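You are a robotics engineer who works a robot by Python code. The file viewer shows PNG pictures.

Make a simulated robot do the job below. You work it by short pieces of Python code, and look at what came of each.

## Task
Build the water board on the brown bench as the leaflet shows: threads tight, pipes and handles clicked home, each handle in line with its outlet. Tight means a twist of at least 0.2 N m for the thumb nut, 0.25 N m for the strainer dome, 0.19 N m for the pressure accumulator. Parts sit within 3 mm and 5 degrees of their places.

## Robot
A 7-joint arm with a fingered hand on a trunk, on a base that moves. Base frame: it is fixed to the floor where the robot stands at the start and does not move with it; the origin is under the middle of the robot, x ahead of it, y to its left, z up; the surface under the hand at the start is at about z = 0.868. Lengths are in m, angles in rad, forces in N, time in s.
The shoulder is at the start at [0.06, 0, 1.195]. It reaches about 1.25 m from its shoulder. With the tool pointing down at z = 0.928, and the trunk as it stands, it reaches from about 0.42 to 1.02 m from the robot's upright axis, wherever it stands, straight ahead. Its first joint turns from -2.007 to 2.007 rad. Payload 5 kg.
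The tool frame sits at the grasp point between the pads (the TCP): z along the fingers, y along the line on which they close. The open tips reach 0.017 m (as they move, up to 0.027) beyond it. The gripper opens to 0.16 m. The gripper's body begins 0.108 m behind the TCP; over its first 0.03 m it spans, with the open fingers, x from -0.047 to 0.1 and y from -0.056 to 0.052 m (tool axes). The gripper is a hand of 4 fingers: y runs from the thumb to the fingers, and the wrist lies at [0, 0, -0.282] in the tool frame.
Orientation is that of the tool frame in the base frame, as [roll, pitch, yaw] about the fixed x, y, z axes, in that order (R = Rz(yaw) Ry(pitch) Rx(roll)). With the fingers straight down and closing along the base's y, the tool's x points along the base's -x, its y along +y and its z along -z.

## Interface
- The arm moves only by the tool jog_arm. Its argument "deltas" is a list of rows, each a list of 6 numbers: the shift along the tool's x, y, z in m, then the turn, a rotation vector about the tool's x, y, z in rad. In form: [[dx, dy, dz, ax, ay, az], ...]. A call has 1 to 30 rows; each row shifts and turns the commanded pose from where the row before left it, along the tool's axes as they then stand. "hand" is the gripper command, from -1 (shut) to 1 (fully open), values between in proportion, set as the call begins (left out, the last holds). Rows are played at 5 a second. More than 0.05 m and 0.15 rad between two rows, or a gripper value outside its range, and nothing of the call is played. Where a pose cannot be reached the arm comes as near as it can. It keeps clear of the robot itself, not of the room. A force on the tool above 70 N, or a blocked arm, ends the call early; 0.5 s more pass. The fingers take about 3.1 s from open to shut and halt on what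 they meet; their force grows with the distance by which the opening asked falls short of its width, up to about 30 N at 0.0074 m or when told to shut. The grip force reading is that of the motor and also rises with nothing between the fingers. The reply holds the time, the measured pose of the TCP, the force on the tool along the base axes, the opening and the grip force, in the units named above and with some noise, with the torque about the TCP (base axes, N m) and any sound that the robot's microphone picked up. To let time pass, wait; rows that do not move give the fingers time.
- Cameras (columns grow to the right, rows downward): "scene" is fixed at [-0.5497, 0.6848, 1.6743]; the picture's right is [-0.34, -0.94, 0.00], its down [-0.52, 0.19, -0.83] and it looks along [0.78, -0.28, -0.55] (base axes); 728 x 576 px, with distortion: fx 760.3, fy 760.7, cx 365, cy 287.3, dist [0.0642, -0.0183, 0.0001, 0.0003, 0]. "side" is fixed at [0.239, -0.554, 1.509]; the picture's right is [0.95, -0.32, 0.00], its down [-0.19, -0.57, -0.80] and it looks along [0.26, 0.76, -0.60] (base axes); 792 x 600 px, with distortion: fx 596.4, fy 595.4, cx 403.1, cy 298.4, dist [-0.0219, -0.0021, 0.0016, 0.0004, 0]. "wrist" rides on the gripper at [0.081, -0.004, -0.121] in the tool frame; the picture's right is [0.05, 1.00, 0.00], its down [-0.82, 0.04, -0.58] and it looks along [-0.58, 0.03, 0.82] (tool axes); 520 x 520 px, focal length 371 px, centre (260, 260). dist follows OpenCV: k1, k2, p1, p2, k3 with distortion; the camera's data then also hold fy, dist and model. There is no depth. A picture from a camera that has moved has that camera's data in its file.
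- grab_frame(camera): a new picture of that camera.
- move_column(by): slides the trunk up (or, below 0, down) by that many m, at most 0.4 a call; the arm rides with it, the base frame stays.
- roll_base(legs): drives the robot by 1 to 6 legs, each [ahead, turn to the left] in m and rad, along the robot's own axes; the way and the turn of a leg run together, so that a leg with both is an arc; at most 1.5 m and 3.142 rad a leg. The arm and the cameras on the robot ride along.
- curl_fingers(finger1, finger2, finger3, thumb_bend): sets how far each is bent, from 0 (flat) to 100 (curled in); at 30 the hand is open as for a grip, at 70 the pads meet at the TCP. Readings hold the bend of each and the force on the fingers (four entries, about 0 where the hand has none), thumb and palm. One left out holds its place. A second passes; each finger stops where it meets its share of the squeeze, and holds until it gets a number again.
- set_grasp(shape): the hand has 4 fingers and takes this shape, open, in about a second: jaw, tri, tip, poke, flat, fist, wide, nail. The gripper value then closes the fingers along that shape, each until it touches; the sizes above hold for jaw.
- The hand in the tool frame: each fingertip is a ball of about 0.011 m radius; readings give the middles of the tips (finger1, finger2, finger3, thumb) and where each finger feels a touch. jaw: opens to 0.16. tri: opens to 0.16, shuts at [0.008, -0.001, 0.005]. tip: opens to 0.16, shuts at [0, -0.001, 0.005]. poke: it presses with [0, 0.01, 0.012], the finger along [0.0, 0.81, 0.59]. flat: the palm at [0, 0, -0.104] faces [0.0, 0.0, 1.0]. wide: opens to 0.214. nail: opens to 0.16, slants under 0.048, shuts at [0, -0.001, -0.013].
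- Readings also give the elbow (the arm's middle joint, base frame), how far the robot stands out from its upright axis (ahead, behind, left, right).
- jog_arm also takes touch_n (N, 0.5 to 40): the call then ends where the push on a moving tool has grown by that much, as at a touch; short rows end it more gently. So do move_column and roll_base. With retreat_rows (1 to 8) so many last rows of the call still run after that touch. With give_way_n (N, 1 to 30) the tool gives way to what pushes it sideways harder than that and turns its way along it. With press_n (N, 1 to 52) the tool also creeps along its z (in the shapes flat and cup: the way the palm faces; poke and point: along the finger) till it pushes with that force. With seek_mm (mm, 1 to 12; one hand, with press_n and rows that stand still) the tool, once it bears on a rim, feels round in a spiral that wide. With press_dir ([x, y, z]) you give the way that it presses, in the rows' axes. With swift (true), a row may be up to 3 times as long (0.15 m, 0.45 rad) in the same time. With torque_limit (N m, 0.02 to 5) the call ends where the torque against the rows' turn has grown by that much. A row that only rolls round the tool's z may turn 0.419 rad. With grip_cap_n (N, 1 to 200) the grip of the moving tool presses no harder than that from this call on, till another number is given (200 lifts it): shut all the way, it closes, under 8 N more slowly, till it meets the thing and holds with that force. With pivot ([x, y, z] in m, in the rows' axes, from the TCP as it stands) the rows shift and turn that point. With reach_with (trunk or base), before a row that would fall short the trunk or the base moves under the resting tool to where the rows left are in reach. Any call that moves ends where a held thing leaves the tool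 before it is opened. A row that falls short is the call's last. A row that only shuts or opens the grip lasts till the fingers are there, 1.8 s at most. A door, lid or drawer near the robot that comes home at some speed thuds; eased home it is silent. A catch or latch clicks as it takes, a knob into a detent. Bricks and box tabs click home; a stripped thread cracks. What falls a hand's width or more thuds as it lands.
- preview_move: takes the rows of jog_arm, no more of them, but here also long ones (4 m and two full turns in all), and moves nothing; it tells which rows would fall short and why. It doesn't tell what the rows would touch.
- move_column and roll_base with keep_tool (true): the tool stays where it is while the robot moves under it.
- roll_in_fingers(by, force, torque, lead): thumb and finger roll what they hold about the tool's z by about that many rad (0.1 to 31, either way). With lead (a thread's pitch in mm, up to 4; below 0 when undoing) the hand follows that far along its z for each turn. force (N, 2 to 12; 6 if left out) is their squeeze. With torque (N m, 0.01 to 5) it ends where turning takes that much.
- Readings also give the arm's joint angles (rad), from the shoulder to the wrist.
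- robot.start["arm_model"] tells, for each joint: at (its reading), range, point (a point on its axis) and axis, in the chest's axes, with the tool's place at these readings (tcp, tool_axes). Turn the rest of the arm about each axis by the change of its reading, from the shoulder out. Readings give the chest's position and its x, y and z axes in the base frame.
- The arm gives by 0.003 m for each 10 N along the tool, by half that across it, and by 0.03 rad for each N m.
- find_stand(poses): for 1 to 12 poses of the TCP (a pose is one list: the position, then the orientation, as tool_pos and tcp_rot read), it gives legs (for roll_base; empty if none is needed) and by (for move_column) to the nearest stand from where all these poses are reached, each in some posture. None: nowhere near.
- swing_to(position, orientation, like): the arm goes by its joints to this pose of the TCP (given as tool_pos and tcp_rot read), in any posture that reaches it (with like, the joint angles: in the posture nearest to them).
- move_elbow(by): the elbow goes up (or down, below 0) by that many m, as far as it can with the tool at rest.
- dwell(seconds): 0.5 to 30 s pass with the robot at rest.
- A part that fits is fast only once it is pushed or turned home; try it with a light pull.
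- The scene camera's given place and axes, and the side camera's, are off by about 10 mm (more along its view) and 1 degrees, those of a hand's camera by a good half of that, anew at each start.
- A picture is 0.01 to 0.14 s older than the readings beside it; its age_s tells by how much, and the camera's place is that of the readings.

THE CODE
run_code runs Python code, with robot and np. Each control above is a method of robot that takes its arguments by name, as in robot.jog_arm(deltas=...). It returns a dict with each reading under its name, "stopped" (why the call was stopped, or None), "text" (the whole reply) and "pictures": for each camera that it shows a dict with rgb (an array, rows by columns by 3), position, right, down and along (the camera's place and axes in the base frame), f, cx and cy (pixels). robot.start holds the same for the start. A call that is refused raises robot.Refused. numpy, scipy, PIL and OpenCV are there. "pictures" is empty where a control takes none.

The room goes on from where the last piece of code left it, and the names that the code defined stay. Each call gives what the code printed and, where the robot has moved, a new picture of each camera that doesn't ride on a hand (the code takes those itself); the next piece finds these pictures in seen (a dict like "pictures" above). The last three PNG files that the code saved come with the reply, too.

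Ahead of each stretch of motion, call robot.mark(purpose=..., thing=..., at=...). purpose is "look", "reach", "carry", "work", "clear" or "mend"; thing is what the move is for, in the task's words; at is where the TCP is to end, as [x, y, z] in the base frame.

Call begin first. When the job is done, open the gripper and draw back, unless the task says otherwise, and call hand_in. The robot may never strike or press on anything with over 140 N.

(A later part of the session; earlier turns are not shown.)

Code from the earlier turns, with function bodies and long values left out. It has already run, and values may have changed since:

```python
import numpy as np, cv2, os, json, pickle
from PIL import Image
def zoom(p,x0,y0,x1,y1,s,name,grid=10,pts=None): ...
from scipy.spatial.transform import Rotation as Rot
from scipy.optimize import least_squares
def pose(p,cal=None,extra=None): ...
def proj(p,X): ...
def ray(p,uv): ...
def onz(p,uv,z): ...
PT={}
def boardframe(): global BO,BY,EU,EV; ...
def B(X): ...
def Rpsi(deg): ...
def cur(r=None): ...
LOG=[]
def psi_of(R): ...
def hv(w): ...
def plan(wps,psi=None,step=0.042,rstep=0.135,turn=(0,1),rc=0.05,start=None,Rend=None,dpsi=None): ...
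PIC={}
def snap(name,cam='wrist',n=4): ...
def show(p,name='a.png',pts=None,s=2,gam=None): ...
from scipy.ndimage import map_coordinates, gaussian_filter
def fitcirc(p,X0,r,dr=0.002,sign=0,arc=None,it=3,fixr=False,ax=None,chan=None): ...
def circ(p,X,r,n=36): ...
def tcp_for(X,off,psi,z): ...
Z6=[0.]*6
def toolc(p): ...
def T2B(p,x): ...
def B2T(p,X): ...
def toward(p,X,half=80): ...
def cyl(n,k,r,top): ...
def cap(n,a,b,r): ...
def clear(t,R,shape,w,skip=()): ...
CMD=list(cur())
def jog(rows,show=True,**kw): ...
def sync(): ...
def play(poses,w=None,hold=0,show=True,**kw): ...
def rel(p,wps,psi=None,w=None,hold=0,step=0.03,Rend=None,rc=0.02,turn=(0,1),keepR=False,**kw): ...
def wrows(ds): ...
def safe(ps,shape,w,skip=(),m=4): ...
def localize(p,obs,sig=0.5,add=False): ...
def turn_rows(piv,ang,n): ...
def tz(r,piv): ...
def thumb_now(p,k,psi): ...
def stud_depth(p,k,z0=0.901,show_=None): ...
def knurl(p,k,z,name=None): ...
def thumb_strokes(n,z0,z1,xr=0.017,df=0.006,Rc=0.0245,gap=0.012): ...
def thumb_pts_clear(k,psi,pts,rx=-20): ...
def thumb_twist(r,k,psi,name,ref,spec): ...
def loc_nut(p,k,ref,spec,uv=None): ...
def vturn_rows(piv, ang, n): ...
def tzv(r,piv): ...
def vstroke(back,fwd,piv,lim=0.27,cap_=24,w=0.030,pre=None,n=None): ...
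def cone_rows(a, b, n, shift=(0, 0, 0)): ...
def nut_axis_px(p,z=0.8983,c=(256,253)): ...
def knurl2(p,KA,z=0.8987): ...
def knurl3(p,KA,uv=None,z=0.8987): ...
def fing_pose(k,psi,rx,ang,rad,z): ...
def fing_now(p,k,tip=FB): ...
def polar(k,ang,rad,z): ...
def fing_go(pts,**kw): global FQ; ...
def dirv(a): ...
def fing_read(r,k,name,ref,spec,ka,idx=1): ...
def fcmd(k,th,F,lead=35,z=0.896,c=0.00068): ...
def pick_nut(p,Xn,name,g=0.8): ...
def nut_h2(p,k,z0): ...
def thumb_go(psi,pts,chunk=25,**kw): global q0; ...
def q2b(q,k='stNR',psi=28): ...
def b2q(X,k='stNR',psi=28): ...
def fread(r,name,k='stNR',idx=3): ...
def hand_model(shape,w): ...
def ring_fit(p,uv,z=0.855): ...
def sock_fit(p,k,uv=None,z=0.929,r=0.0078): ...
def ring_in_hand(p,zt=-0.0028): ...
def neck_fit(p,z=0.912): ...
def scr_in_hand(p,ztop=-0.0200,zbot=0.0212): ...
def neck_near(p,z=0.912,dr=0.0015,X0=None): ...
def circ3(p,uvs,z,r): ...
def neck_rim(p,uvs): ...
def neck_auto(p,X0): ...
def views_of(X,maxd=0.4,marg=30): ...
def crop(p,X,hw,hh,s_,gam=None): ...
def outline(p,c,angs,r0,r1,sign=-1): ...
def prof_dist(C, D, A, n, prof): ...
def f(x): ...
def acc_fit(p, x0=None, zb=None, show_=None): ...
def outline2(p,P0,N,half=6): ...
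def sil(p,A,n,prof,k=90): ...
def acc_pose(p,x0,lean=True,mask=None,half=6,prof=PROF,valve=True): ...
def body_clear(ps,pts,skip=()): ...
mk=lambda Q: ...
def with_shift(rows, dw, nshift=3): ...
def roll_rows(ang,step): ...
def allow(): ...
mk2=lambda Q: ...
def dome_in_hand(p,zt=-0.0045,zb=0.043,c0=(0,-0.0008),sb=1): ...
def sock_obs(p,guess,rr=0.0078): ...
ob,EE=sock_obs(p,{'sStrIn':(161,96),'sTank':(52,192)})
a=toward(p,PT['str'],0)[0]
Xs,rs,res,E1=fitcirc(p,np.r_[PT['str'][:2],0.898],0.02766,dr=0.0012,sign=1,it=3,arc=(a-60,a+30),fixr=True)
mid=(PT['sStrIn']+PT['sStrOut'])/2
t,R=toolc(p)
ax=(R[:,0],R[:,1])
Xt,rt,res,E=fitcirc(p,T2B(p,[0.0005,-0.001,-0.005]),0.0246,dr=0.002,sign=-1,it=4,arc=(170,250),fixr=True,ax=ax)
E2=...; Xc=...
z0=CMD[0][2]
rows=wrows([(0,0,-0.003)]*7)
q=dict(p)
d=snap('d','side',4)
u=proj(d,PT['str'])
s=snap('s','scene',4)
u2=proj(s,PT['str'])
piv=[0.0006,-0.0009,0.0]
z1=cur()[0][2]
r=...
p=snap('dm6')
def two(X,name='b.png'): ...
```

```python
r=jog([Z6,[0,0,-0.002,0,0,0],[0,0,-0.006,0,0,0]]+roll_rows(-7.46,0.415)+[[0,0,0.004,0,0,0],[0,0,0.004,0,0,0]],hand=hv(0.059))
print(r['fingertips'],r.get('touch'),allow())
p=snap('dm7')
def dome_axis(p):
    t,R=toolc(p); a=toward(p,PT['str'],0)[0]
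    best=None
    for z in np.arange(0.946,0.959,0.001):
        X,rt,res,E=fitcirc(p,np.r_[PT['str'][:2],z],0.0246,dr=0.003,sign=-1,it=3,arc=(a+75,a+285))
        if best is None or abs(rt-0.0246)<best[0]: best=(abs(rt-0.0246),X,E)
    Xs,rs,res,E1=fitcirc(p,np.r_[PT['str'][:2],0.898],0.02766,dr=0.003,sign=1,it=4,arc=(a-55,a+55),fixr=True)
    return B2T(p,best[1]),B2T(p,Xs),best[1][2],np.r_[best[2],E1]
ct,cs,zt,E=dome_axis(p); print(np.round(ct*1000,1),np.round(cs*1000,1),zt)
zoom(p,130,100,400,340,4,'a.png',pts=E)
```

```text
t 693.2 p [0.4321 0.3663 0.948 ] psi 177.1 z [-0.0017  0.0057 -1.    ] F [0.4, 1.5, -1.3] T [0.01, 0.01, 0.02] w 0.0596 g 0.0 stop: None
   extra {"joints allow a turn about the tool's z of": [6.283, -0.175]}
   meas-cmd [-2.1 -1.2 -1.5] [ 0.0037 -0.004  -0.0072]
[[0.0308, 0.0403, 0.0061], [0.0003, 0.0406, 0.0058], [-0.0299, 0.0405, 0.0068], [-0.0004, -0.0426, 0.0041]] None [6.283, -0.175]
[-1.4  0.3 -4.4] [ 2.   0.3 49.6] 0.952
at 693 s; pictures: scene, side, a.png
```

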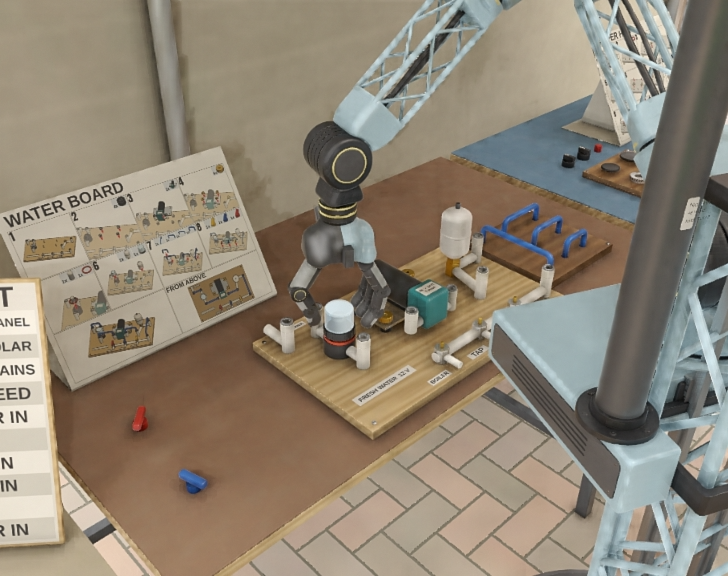

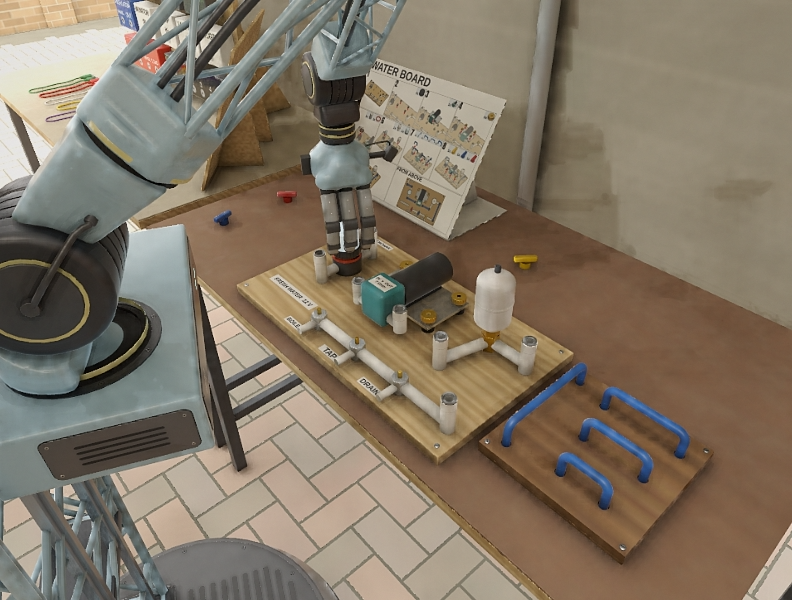

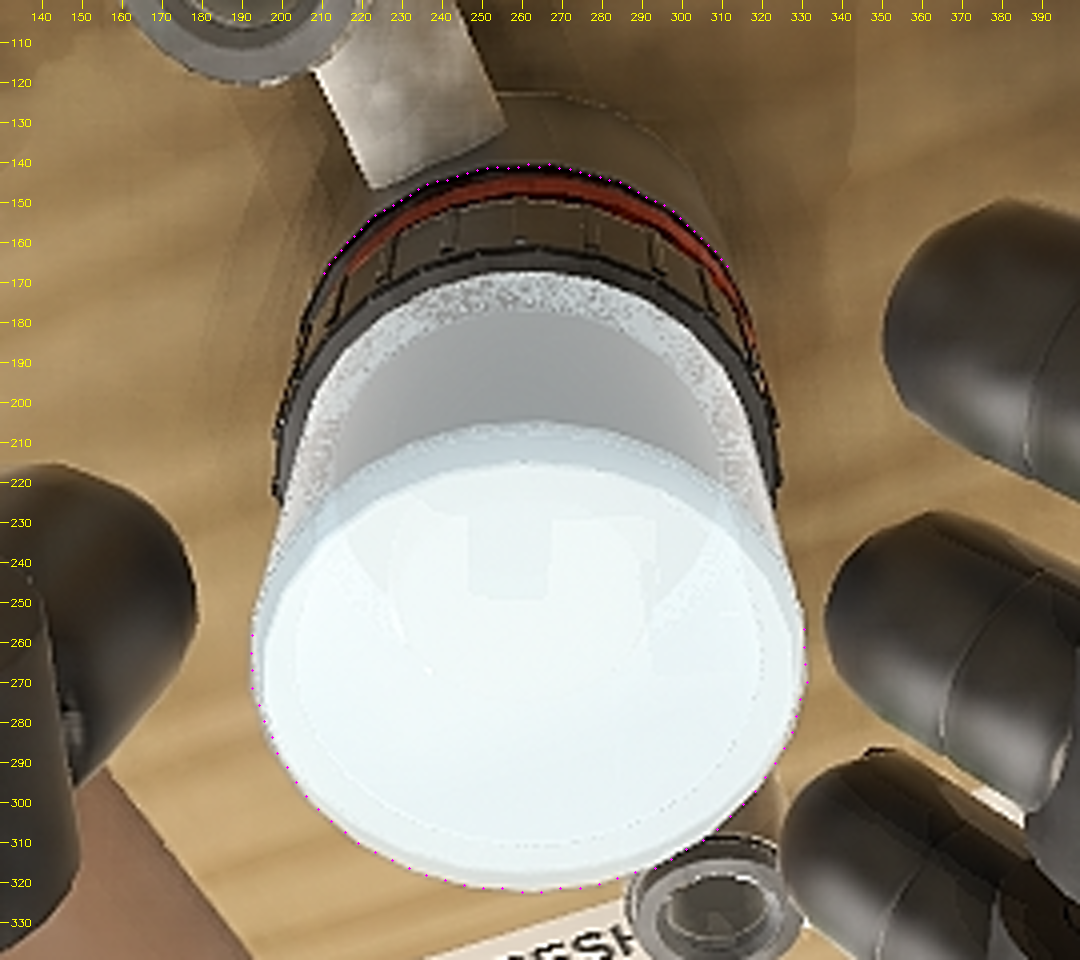

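```python
r=jog([[0.0008,0.0004,-0.0008,0,0,0]]+[Z6]*7,hand=-1,grip_cap_n=16)
print(r['finger forces'],r['fingertips'])
z1=cur()[0][2]
r=jog(roll_rows(7.4,0.25),press_n=2,torque_limit=0.13)
print('dz',round(cur()[0][2]-z1,4),'twist',round(tz(r,[0,0]),3),r['finger forces'],r['fingertips'],allow())
print(r['text'][:400])
two(PT['str'])
```

```text
t 695.3 p [0.4325 0.3664 0.9482] psi 177.0 z [-0.0017  0.0057 -1.    ] F [0.2, -1.7, 0.1] T [0.0, 0.02, -0.03] w 0.0307 g 10.5 stop: None
   extra {'mean force': [0.1, -0.23, 0.33], 'touch': [[0.0229, 0.0117, 0.0067], [0.0023, 0.0255, 0.0075], [-0.0223, 0.0082, 0.0078], [-0.0013, -0.0239, 0.0041]], "joints allow a turn about the tool's z of": [6.283, -0.175]}
   meas-cmd [-2.  -0.4 -1.7] [ 0.0028 -0.003  -0.0034]
[1.0, 0.3, 1.2, 0.0, 0.7, 0.1] [[0.03, 0.0172, 0.007], [-0.0009, 0.0342, 0.0073], [-0.0303, 0.011, 0.0072], [0.0002, -0.0355, 0.0041]]
t 702.7 p [0.4342 0.3685 0.9457] psi 112.9 z [ 0.0002  0.0012 -1.    ] F [2.4, 0.9, 1.8] T [-0.03, 0.07, 0.03] w 0.0295 g 16.3 stop: None
   extra {'touch': [[0.023, 0.0106, 0.0062], [0.0009, 0.0236, 0.0075], [-0.0237, 0.0062, 0.0058], [-0.0006, -0.0235, 0.0045]], "joints allow a turn about the tool's z of": [0.524, -6.283]}
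   meas-cmd [ 0.2  1.8 -3.8] [-0.0012  0.0021 -0.0004]
dz -0.0025 twist 0.03 [8.2, 5.5, 6.1, 0.1, 16.3, 0.1] [[0.0303, 0.0132, 0.0061], [0.0003, 0.0326, 0.0069], [-0.0298, 0.0095, 0.0062], [0.0002, -0.0326, 0.0039]] [0.524, -6.283]
time: 702.7
tool_pos: [0.4342, 0.3685, 0.9457]
tcp_rot: [-3.141, 0.001, -1.171]
wrist_force: [2.4, 0.9, 1.8]
ft_torque: [-0.03, 0.07, 0.03]
gripper_width: 0.0295
grip_force: 16.3
shape: jaw
bend: [69.0, 59.0, 70.0, 59.0]
finger forces: [8.2, 5.5, 6.1, 0.1, 16.3, 0.1]
fingertips: [[0.0303, 0.0132, 0.0061], [0.0003, 0.0326, 0.0069], [-0.0298, 0.0095, 0.0062], [0.0002, -0.0326, 0.0039]]
touch: [[0.02
at 703 s; pictures: scene, side, b.png
```

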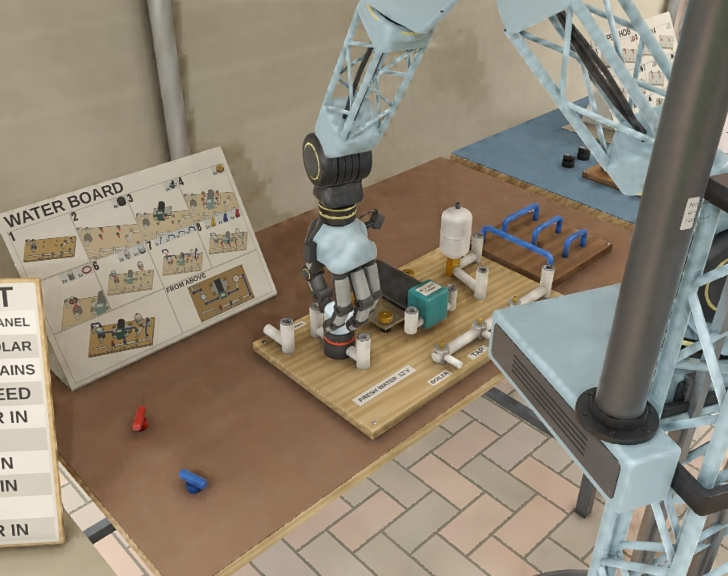

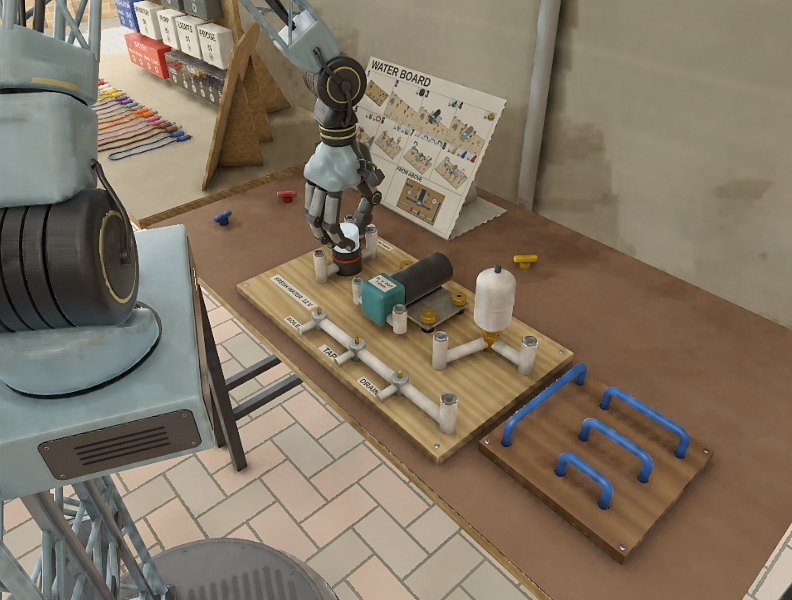

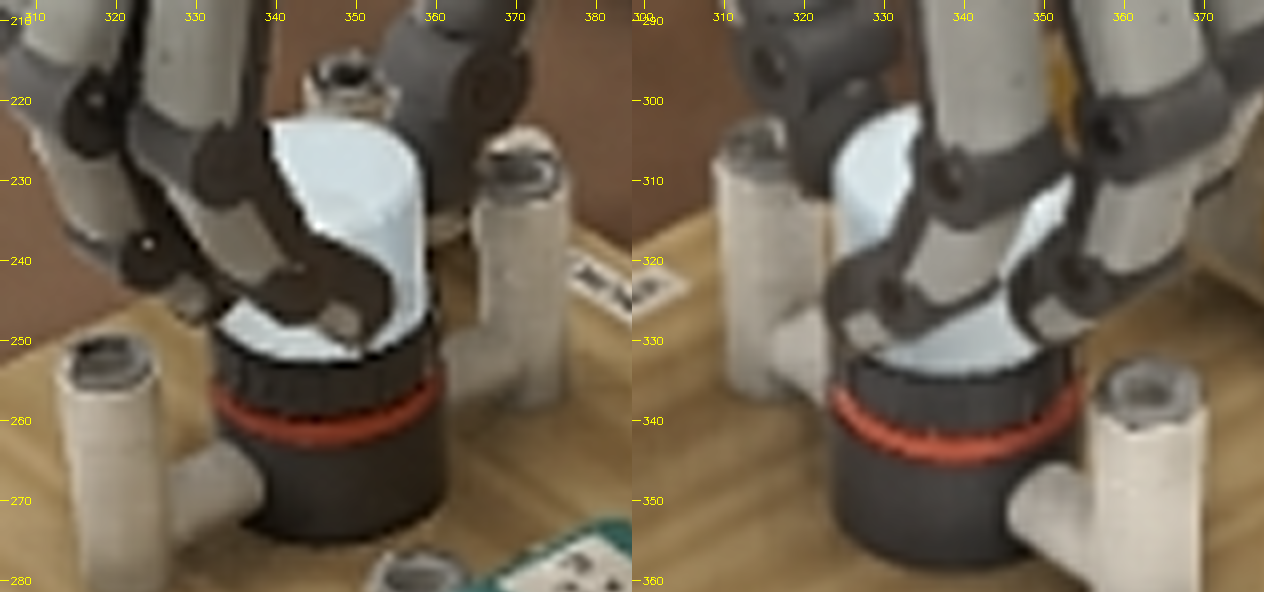

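```python
r=jog([Z6,[0,0,-0.002,0,0,0],[0,0,-0.007,0,0,0]]+roll_rows(-4.55,0.415)+[[0,0,0.004,0,0,0],[0,0,0.004,0,0,0]],hand=hv(0.059))
print(r['fingertips'],r.get('touch'),allow())
p=snap('dm8'); ct,cs,zt,E=dome_axis(p); print(np.round(ct*1000,1),np.round(cs*1000,1),zt)
c=np.clip([(ct[0]+cs[0])/2*0.7,(ct[1]+cs[1])/2*0.7],-0.0015,0.0015); print(c)
r=jog([[c[0],c[1],0,0,0,0]]+[Z6]*8,hand=-1,grip_cap_n=17)
print(r['finger forces'],r['fingertips'])
z1=cur()[0][2]; a0=allow()[0]
r=jog(roll_rows(4.6,0.2),press_n=2,torque_limit=0.13)
print('dz',round(cur()[0][2]-z1,4),'twist',round(tz(r,[0,0]),3),r['finger forces'],r['fingertips'],allow())
print(r['text'][:200])
two(PT['str'])
```

```text
t 707.4 p [0.4341 0.3683 0.9459] psi 14.2 z [-0.0031 -0.0002 -1.    ] F [0.3, 0.1, -0.2] T [0.04, 0.02, 0.03] w 0.0589 g 0.0 stop: None
   extra {"joints allow a turn about the tool's z of": [5.061, -2.967]}
   meas-cmd [-0.1 -0.2 -0.8] [ 0.0005  0.0034 -0.0102]
[[0.0302, 0.0404, 0.0067], [-0.0004, 0.0391, 0.0061], [-0.0295, 0.0407, 0.0059], [-0.0002, -0.0431, 0.0043]] None [5.061, -2.967]
[-1.  -1.2 -5.8] [ 0.9 -1.5 48.2] 0.952
[-0.    -0.001]
t 710.3 p [0.4331 0.3658 0.9456] psi 13.9 z [-0.0028 -0.0011 -1.    ] F [-0.3, -0.4, 0.6] T [0.04, -0.01, 0.02] w 0.0291 g 12.0 stop: None
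   extra {'mean force': [-0.07, 0.02, 0.48], 'touch': [[0.0229, 0.0076, 0.0072], [0.0001, 0.0238, 0.0066], [-0.0228, 0.0085, 0.0058], [0.0, -0.0229, 0.0042]], "joints allow a turn about the tool's z of": [5.061, -2.967]}
   meas-cmd [-1.3 -1.7 -0.9] [ 0.0014  0.0026 -0.0026]
[3.5, 3.7, 3.2, 0.0, 11.6, 0.0] [[0.0299, 0.0123, 0.0063], [0.0004, 0.0321, 0.0063], [-0.0304, 0.0131, 0.0058], [0.0004, -0.0335, 0.0037]]
t 715.8 p [0.4352 0.3669 0.9436] psi 110.6 z [ 0.002  0.005 -1.   ] F [-0.7, -0.8, 0.8] T [-0.05, -0.01, 0.12] w 0.0292 g 17.3 stop: stopped in row 23: the torque grew by the amount asked; the commanded pose is now the measured one
   extra {'touch': [[0.0229, 0.0072, 0.006], [-0.0007, 0.0238, 0.0061], [-0.0229, 0.0082, 0.0062], [-0.0005, -0.023, 0.0042]], "joints allow a turn about the tool's z of": [0.524, -6.283], 'stopped in row 23': 'the torque grew by the amount asked; the commanded pose is now the measured one'}
   meas-cmd [ 1.1 -0.2 -2.7] [ 0.0046 -0.0033 -0.0068]
dz -0.002 twist 0.12 [7.9, 5.9, 6.3, 0.1, 15.7, 0.0] [[0.0307, 0.0105, 0.0057], [0.0004, 0.0321, 0.0063], [-0.0304, 0.0131, 0.0058], [0.0004, -0.0335, 0.0037]] [0.524, -6.283]
time: 715.8
tool_pos: [0.4352, 0.3669, 0.9436]
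tcp_rot: [-3.138, 0.004, -1.211]
wrist_force: [-0.7, -0.8, 0.8]
ft_torque: [-0.05, -0.01, 0.12]
gripper_width: 0.0292
grip_force: 17.3
shape: jaw
bend: [
at 716 s; pictures: scene, side, b.png
```

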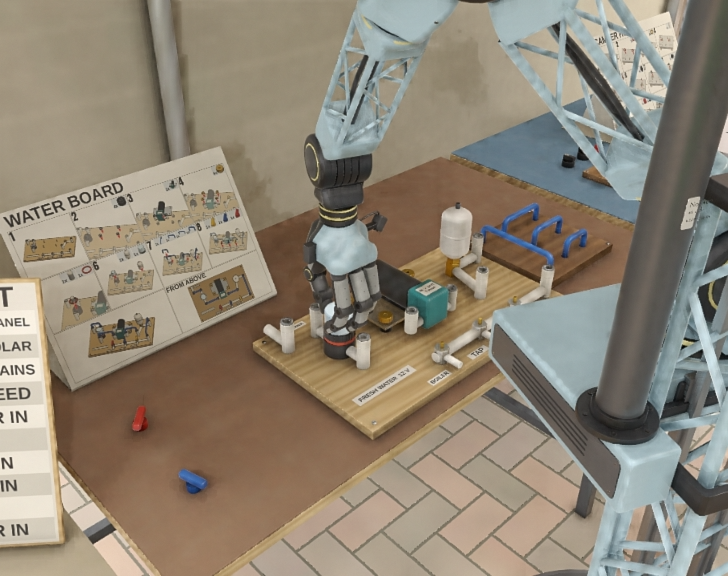

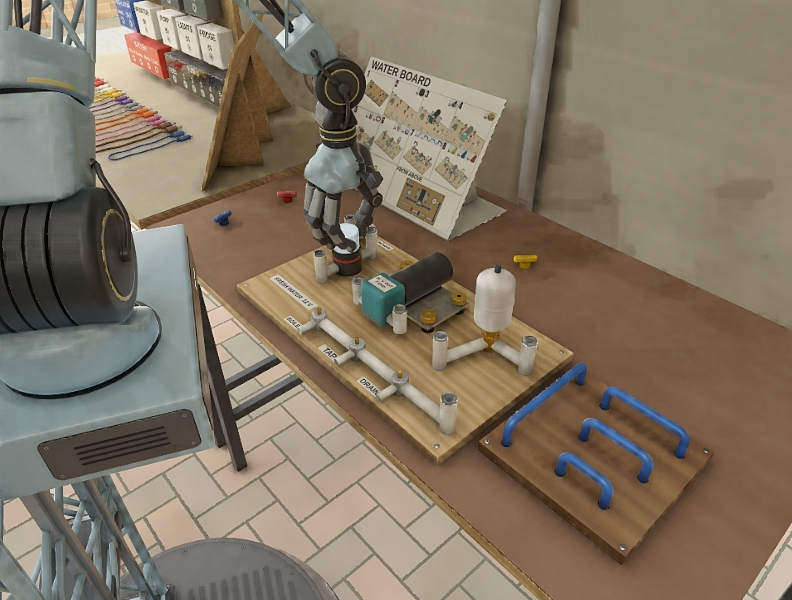

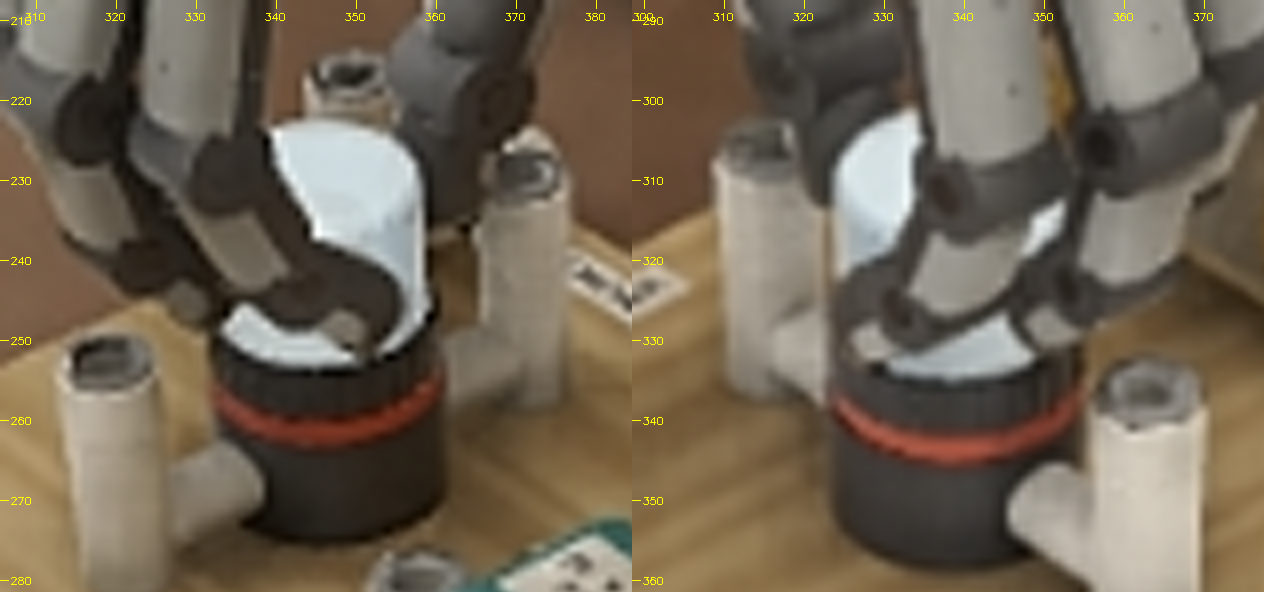

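```python
sync(); a0=psi_of(cur()[1]); tot=0; tws=[]
for st in (0.15,0.12,0.10,0.08):
    r=jog(roll_rows(st,0.05)+[Z6]*2,show=False); tot+=st
    tw=tz(r,[0,0]); tws.append(tw)
    print('turned %.1f twist %.3f'%(a0-psi_of(cur()[1]),tw),r['ft_torque'],r['wrist_force'],r['finger forces'],allow(),r['stopped'],r['joint angles'][-1])
    if tw>0.305 or r['stopped']: break
print([k for k in r if k not in LOG[-3]], r['text'][:120])
```

```text
turned 8.1 twist 0.350 [-0.05, 0.04, 0.35] [-0.3, -2.5, 0.3] [9.4, 6.3, 5.7, 0.0, 16.0, 0.0] [0.349, -6.283] None 2.896
['pictures'] time: 716.8
tool_pos: [0.4353, 0.3669, 0.9436]
tcp_rot: [-3.141, 0.005, -1.352]
wrist_force: [-0.3, -2.5, 0.3]
mean forc
at 717 s; pictures: scene, side
```

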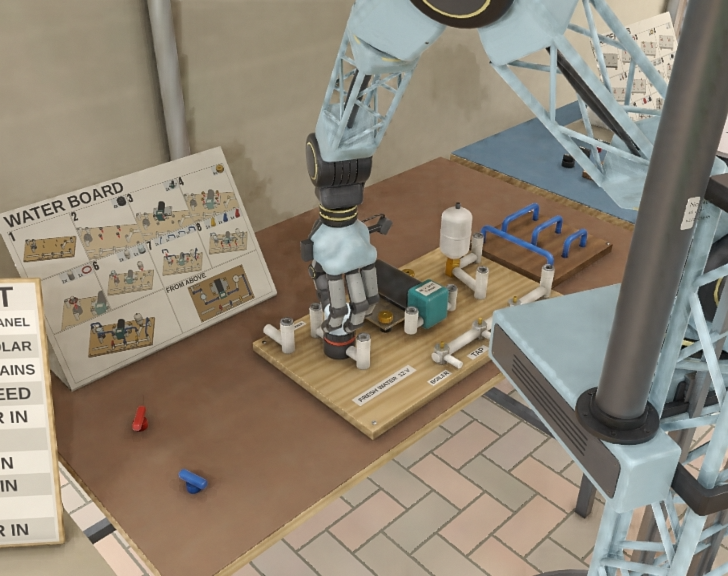

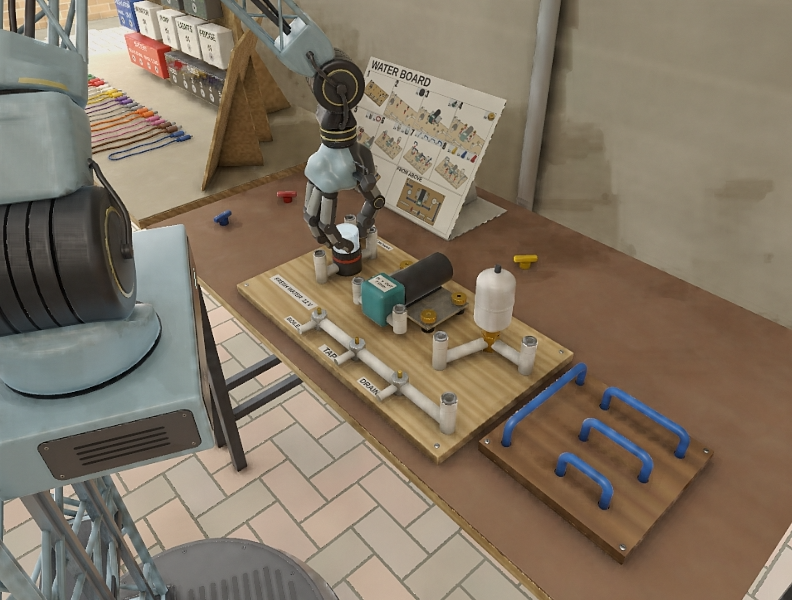

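```python
print(r.get('touch'))
def blue_map(p):
    f=p['rgb'].astype(np.float32); return gaussian_filter((f[...,2]-f[...,0])/(f.sum(-1)+30)*3,0.6)
def pipe_pts(a,b,zb,rb=0.012,z0=0.872,n=(5,6,14)):
    # centre line of a U pipe: legs at a,b (xy), bar axis at zb, bend radius rb
    a=np.array(a[:2]);b=np.array(b[:2]); e=(b-a)/np.linalg.norm(b-a); P=[]
    P+=[np.r_[a,z] for z in np.linspace(z0,zb-rb,n[0])]
    P+=[np.r_[a+e*rb*(1-np.cos(t)),zb-rb+rb*np.sin(t)] for t in np.linspace(0,np.pi/2,n[1])[1:-1]]
    P+=[np.r_[a+e*s,zb] for s in np.linspace(rb,np.linalg.norm(b-a)-rb,n[2])]
    P+=[np.r_[b-e*rb*(1-np.cos(t)),zb-rb+rb*np.sin(t)] for t in np.linspace(np.pi/2,0,n[1])[1:-1]]
    P+=[np.r_[b,z] for z in np.linspace(zb-rb,z0,n[0])]
    return np.array(P)
def tube_obs(p,P,rad=0.006,slack=5,thr=0.12):
    # both edges of the blue tube across each centre point
    Bm=blue_map(p); U=proj(p,P); T=np.gradient(U,axis=0); C=pose(p)[0]; out=[]
    for X,u,t in zip(P,U,T):
        if np.linalg.norm(t)<0.6 or not(6<u[0]<p['rgb'].shape[1]-6 and 6<u[1]<p['rgb'].shape[0]-6): continue
        n=np.array([t[1],-t[0]])/np.linalg.norm(t); rp=rad*p['f']/((X-C)@pose(p)[1][:,2])
        s=np.arange(-rp*1.3-slack,rp*1.3+slack,0.2); v=map_coordinates(Bm,[u[1]+s*n[1],u[0]+s*n[0]],order=1,mode='nearest')
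        if v.max()-max(v[:4].mean(),v[-4:].mean())<0.3: continue
        g=np.gradient(gaussian_filter(v,3)); i,j=g.argmax(),g.argmin()
        if 1.5*rp<s[j]-s[i]<2.7*rp: out.append((u+s[i]*n,u+s[j]*n))
    return np.array(out).reshape(-1,2)
def ray_poly(C,D,P):
    A=P[:-1]; E=P[1:]-A; best=np.full(len(D),1e9)
    for a,e in zip(A,E):
        w=a-C; wp=w-(D@w)[:,None]*D; ep=e-(D@e)[:,None]*D
        t=np.clip(-(wp*ep).sum(1)/np.maximum((ep*ep).sum(1),1e-12),0,1); best=np.minimum(best,np.linalg.norm(wp+t[:,None]*ep,axis=1))
    return best
PIPES={}
for nm in 'CBAL':
    x=np.r_[PT[nm+'1'][:2],PT[nm+'2'][:2],0.903,0.012,0.006]
    for it in range(2):
        O=[(q,tube_obs(q,pipe_pts(x[:2],x[2:4],x[4],x[5]))) for q in (PIC['sc1'],PIC['ac7'],PIC['d5'],PIC['s5'])]
        RD=[(pose(q)[0],np.array([ray(q,uv)[1] for uv in o]),0.25 if q['cam']!='wrist' else 1) for q,o in O if len(o)]
        x0=x.copy()
        f=lambda x:np.concatenate([(ray_poly(C,D,pipe_pts(x[:2],x[2:4],x[4],x[5],z0=0.865))-x[6])*1000*w for C,D,w in RD]+[(x[:4]-np.r_[PT[nm+'1'][:2],PT[nm+'2'][:2]])*300])
        s=least_squares(f,x,x_scale=0.001,loss='cauchy',f_scale=0.3); x=s.x
    PIPES[nm]=x; print(nm,np.round(B(np.r_[x[:2],0])[:2],1),np.round(B(np.r_[x[2:4],0])[:2],1),'len %.1f zb %.4f rb %.1f r %.2f'%(np.linalg.norm(x[:2]-x[2:4])*1000,x[4],x[5]*1000,x[6]*1000),[len(o) for q,o in O],round(float(np.median(np.abs(s.fun))),2))
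q=PIC['ac7']; zoom(q,120,320,380,480,4,'a.png',pts=np.vstack([proj(q,pipe_pts(x[:2],x[2:4],x[4],x[5])) for x in PIPES.values()]))
# socket bore: radius of bore and depth of the floor
for k,n in (('dm5','sStrIn'),('r5','sStrOut'),('n1k','pR2')):
    q=PIC[k]; X,r_,res,E=fitcirc(q,PT[n],0.0078,dr=0.002,sign=0,it=4); X2,r2,res,E=fitcirc(q,X-[0,0,0.0015],0.0063,dr=0.0007,sign=0,it=3); print(k,n,'chamfer r %.2f bore r %.2f'%(r_*1000,r2*1000))
    if k=='dm5':
        a=toward(q,X,0)[0]; far=X+r2*dirv(a+180)
        for z in (0.916,0.913,0.910,0.907): print(z,np.round(proj(q,np.r_[far[:2],z]),1))
        zoom(q,115,60,200,145,9,'b.png',pts=np.vstack([circ(q,np.r_[X[:2],z],r2,40) for z in (0.911,)]))
```

```text
[[0.0233, 0.0064, 0.006], [-0.0006, 0.0239, 0.0068], [-0.022, 0.0084, 0.0054], [0.0006, -0.023, 0.004]]
C [387.8 -52.8] [453.  -53.1] len 65.1 zb 0.9081 rb 12.8 r 5.71 [46, 32, 62, 38] 0.08
B [375.4  17.4] [465.1  17.1] len 89.7 zb 0.9080 rb 12.9 r 5.74 [52, 40, 62, 46] 0.09
A [363.   87.4] [477.9  87.2] len 114.9 zb 0.9079 rb 12.7 r 5.74 [26, 52, 64, 46] 0.09
L [310.5 -67.6] [310.7 102. ] len 169.6 zb 0.9077 rb 13.0 r 5.75 [48, 38, 42, 48] 0.13
dm5 sStrIn chamfer r 7.31 bore r 6.28
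0.916 [150.7 111.2]
0.913 [152.5 109.3]
0.91 [154.2 107.4]
0.907 [155.9 105.6]
r5 sStrOut chamfer r 7.29 bore r 6.43
n1k pR2 chamfer r 7.36 bore r 6.38
at 717 s; pictures: a.png, b.png
```

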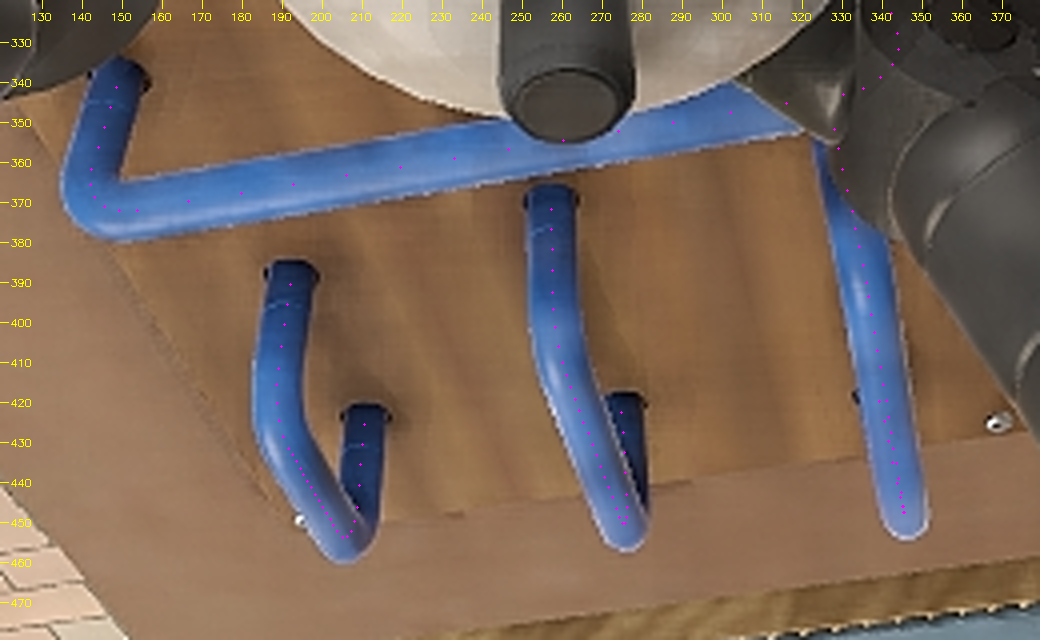

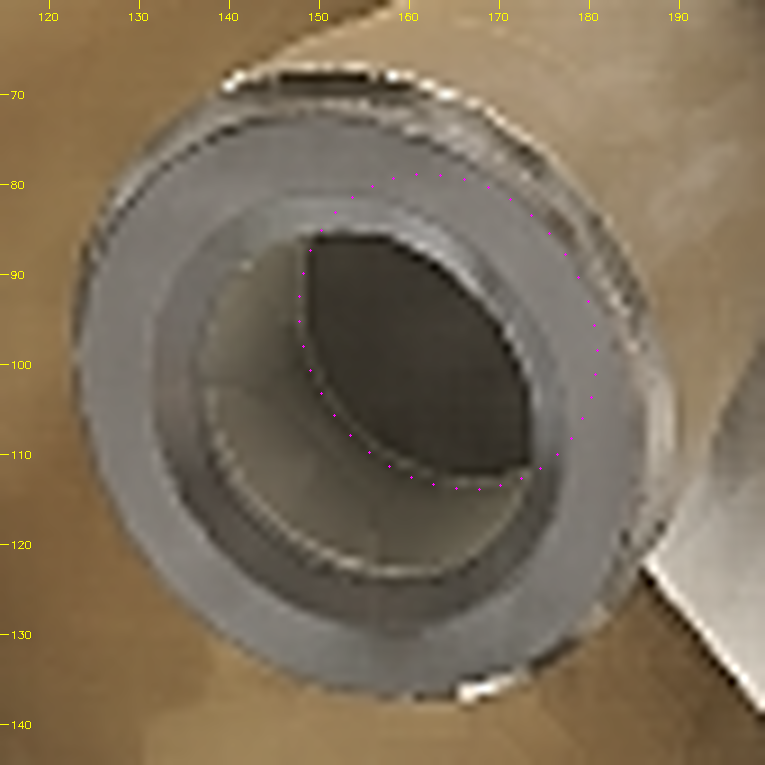

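```python
cyl('dome','str',24.6,951); cyl('collar','str',27.5,919)
for nm,x in PIPES.items():
    a=B(np.r_[x[:2],0]);b_=B(np.r_[x[2:4],0]); cap('pipe'+nm,np.r_[a[:2],908],np.r_[b_[:2],908],6)
robot.mark(purpose='clear',thing='strainer dome',at=[0.435,0.367,0.985])
sync()
r=jog([[0,0,0,0,0,-0.03],Z6,[0,0,-0.002,0,0,0],[0,0,-0.012,0,0,0],[0,0,-0.025,0,0,0]],hand=hv(0.058))
def pipe_frame(x):
    c=np.r_[(x[:2]+x[2:4])/2,x[4]]; e=x[2:4]-x[:2]; return c,np.degrees(np.arctan2(e[1],e[0]))
c,ang=pipe_frame(PIPES['C']); print(c,ang)
PSI=ang
tg=tcp_for(c,(0,-0.001),PSI,0.945)
print(clear(np.r_[tg[:2],0.915],Rpsi(PSI),'jaw',0.028,('pipeC','leg1C','leg2C')))
robot.mark(purpose='reach',thing='short pipe (tank to strainer)',at=[float(tg[0]),float(tg[1]),0.915])
t0=CMD[0].copy(); dps=(PSI-psi_of(CMD[1]))%360
Wm=lambda u,v,z:np.r_[(BO+EU*u/1000+EV*v/1000)[:2],z]
ps=plan([Wm(-130,20,1.0),Wm(150,-62,1.0),Wm(380,-56,0.99),tg],None,dpsi=dps,start=tuple(CMD),step=0.044,rc=0.06,turn=(0,0.95))
safe(ps,'jaw',0.05)
r=play(ps,w=0.028,hold=2)
print(r['fingertips'])
p=snap('pc1'); show(p,'a.png',pts=proj(p,pipe_pts(PIPES['C'][:2],PIPES['C'][2:4],0.908,0.013)))
```

```text
t 718.3 p [0.4351 0.3667 0.9819] psi 103.5 z [ 0.0009  0.0074 -1.    ] F [0.0, -1.1, 0.0] T [0.03, 0.04, 0.01] w 0.0639 g 0.1 stop: None
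   extra {"joints allow a turn about the tool's z of": [0.349, -6.283]}
   meas-cmd [-0.2 -0.  -0.7] [ 0.0019 -0.002   0.013 ]
[ 0.5861 -0.207   0.9081] -66.9959949721488
(16.9, 'pipeB')
clearance (17.0, 'dome')
t 724.3 p [ 0.581  -0.2088  0.9437] psi -67.5 z [ 0.004   0.0049 -1.    ] F [-0.6, 0.6, 0.7] T [-0.02, -0.02, -0.02] w 0.0286 g 0.1 stop: None
   extra {'mean force': [0.22, -0.25, -0.55], "joints allow a turn about the tool's z of": [4.712, -3.142]}
   meas-cmd [-6.  -2.2 -1.3] [-0.0056  0.003   0.0093]
   err mm [-6.  -2.2 -1.3] rows 27
[[0.0302, 0.0244, 0.0066], [0.0006, 0.0234, 0.0076], [-0.0303, 0.0237, 0.0065], [-0.0002, -0.0255, 0.0036]]
at 724 s; pictures: scene, side, a.png
```

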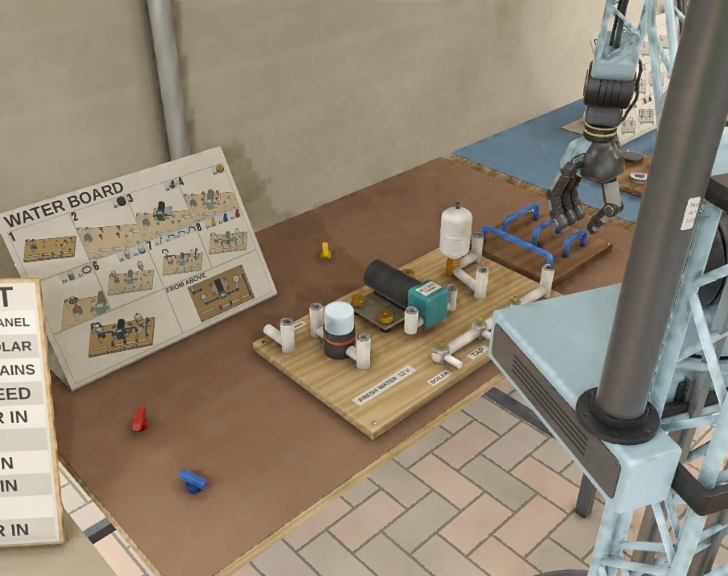

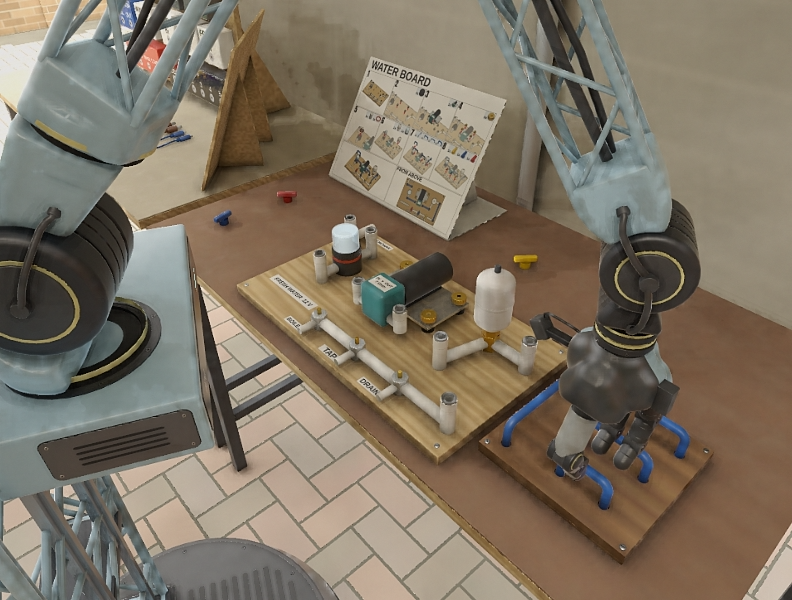

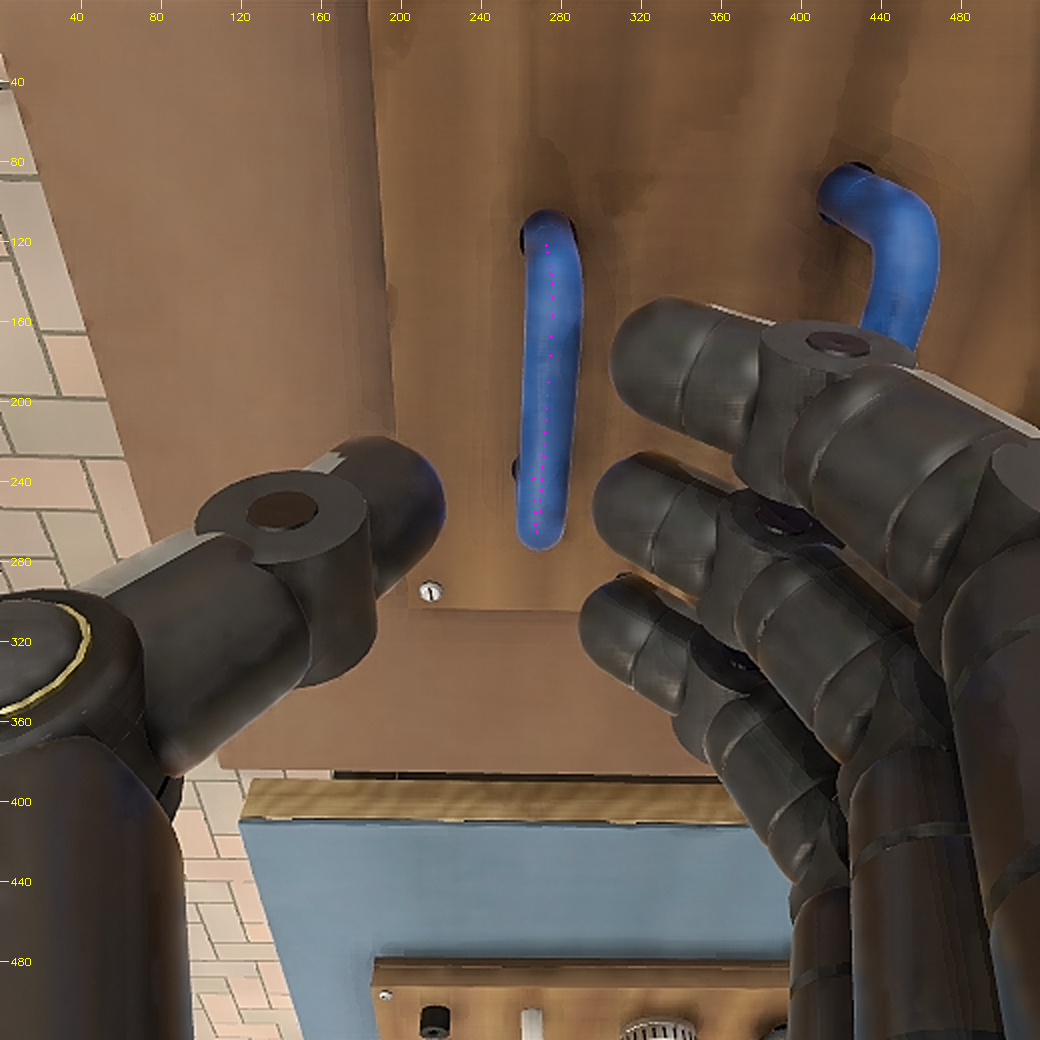

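```python
def blue_contour(p,P,rad=0.006,slack=7,thr=0.33):
    Bm=blue_map(p); U=proj(p,P); C,Rc=pose(p); rp=rad*p['f']/((P-C)@Rc[:,2])
    S=4; M=cv2.resize(Bm,None,fx=S,fy=S,interpolation=cv2.INTER_LINEAR)
    cs,_=cv2.findContours((M>thr).astype(np.uint8),cv2.RETR_LIST,cv2.CHAIN_APPROX_NONE)
    O=np.vstack([c[:,0,:] for c in cs if len(c)>40]).astype(float); O=(O+0.5)/S-0.5; O=O[::6]
    dd=np.linalg.norm(O[:,None]-U[None],axis=-1)-rp[None]*1.1
    ok=(dd.min(1)<slack)&(O[:,0]>2)&(O[:,1]>2)&(O[:,0]<517)&(O[:,1]<517)
    return O[ok]
LEG=0.050
def pipe_local(L,leg=None,n=(8,7,24)):
    leg=LEG if leg is None else leg
    P=pipe_pts([L/2,0],[-L/2,0],0,0.0128,z0=-leg,n=n); P[:,2]*=-1; return P   # tool-like axes: legs along +z
def pipe_geo(x,L,leg=None):
    return x[:3]+pipe_local(L,leg)@Rot.from_rotvec(x[3:6]).as_matrix().T
def pipe_fit(p,L,x0,leg=0.034,w=(0,0,3,0.02,0.3,0),slack=7,mask=None,rad=0.0059):
    x=np.array(x0,float); xp=x.copy(); t,R=toolc(p); C=pose(p)[0]
    for it in range(3):
        O=blue_contour(p,t+pipe_geo(x,L,leg)@R.T,slack=slack if it==0 else 3)
        if mask is not None: O=O[mask(O)]
        D=np.array([ray(p,uv)[1] for uv in O])
        f=lambda x:np.r_[(ray_poly(C,D,t+pipe_geo(x,L,leg)@R.T)-rad)*1000,(x-xp)*1000*np.array(w)]
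        s=least_squares(f,x,x_scale=[0.001]*3+[0.02]*3,loss='cauchy',f_scale=0.25); x=s.x
    return x,float(np.median(np.abs(s.fun[:-6]))),O
def rack_guess(p,nm):
    c,ang=pipe_frame(PIPES[nm]); t,R=toolc(p); Rp=Rpsi(ang)
    if (Rp[:,0]@R[:,0])<0: Rp=Rpsi(ang+180)
    return np.r_[R.T@(c-t),Rot.from_matrix(R.T@Rp).as_rotvec()]
LEN={k:float(np.linalg.norm(x[:2]-x[2:4])) for k,x in PIPES.items()}
p=PIC['pc1']; g=rack_guess(p,'C'); x,res,O=pipe_fit(p,LEN['C'],g,w=(0,0,3,1,1,0)); print(np.round(g*1000,1),np.round(x*1000,1),res)
t,R=toolc(p); c=T2B(p,x[:3]); psi_p=psi_of(R@Rot.from_rotvec(x[3:]).as_matrix()); print(c,psi_p)
assert res<0.3 and np.linalg.norm(x[:2]-g[:2])<0.004
PSI=psi_p; tg=tcp_for(c,(0,-0.001),PSI,0.9150)
r=rel(p,[tg+[0,0,0.016],tg],psi=PSI,hold=2,step=0.02)
p=snap('pc2'); g=rack_guess(p,'C'); x,res,O=pipe_fit(p,LEN['C'],g,w=(0,0,0.5,1,1,0)); print(np.round(g*1000,1),np.round(x*1000,1),res)
zoom(p,160,100,380,340,4,'a.png',pts=O)
```

```text
[-0.2  5.  34.4  6.  -2.2 -5.9] [-1.7  6.2 46.1  6.  -2.2 -9.6] 0.08295204916987506
[ 0.5879 -0.2079  0.8964] -66.78750064114986
t 725.2 p [ 0.5891 -0.2055  0.9165] psi -67.1 z [ 0.0017 -0.0025 -1.    ] F [-0.2, 0.5, 0.6] T [0.04, -0.01, 0.0] w 0.0286 g 0.0 stop: None
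   extra {'mean force': [0.03, -0.28, -0.27], "joints allow a turn about the tool's z of": [4.712, -3.142]}
   meas-cmd [-3.9  0.3 -0.1] [-0.0028 -0.0021  0.0076]
   err mm [0.3 2.  1.5]
[ 0.8 -3.6  7.7  0.4  5.6 -0.2] [-1.2 -3.  14.7  0.3  5.6  2.4] 0.11236986533409536
at 725 s; pictures: scene, side, a.png
```

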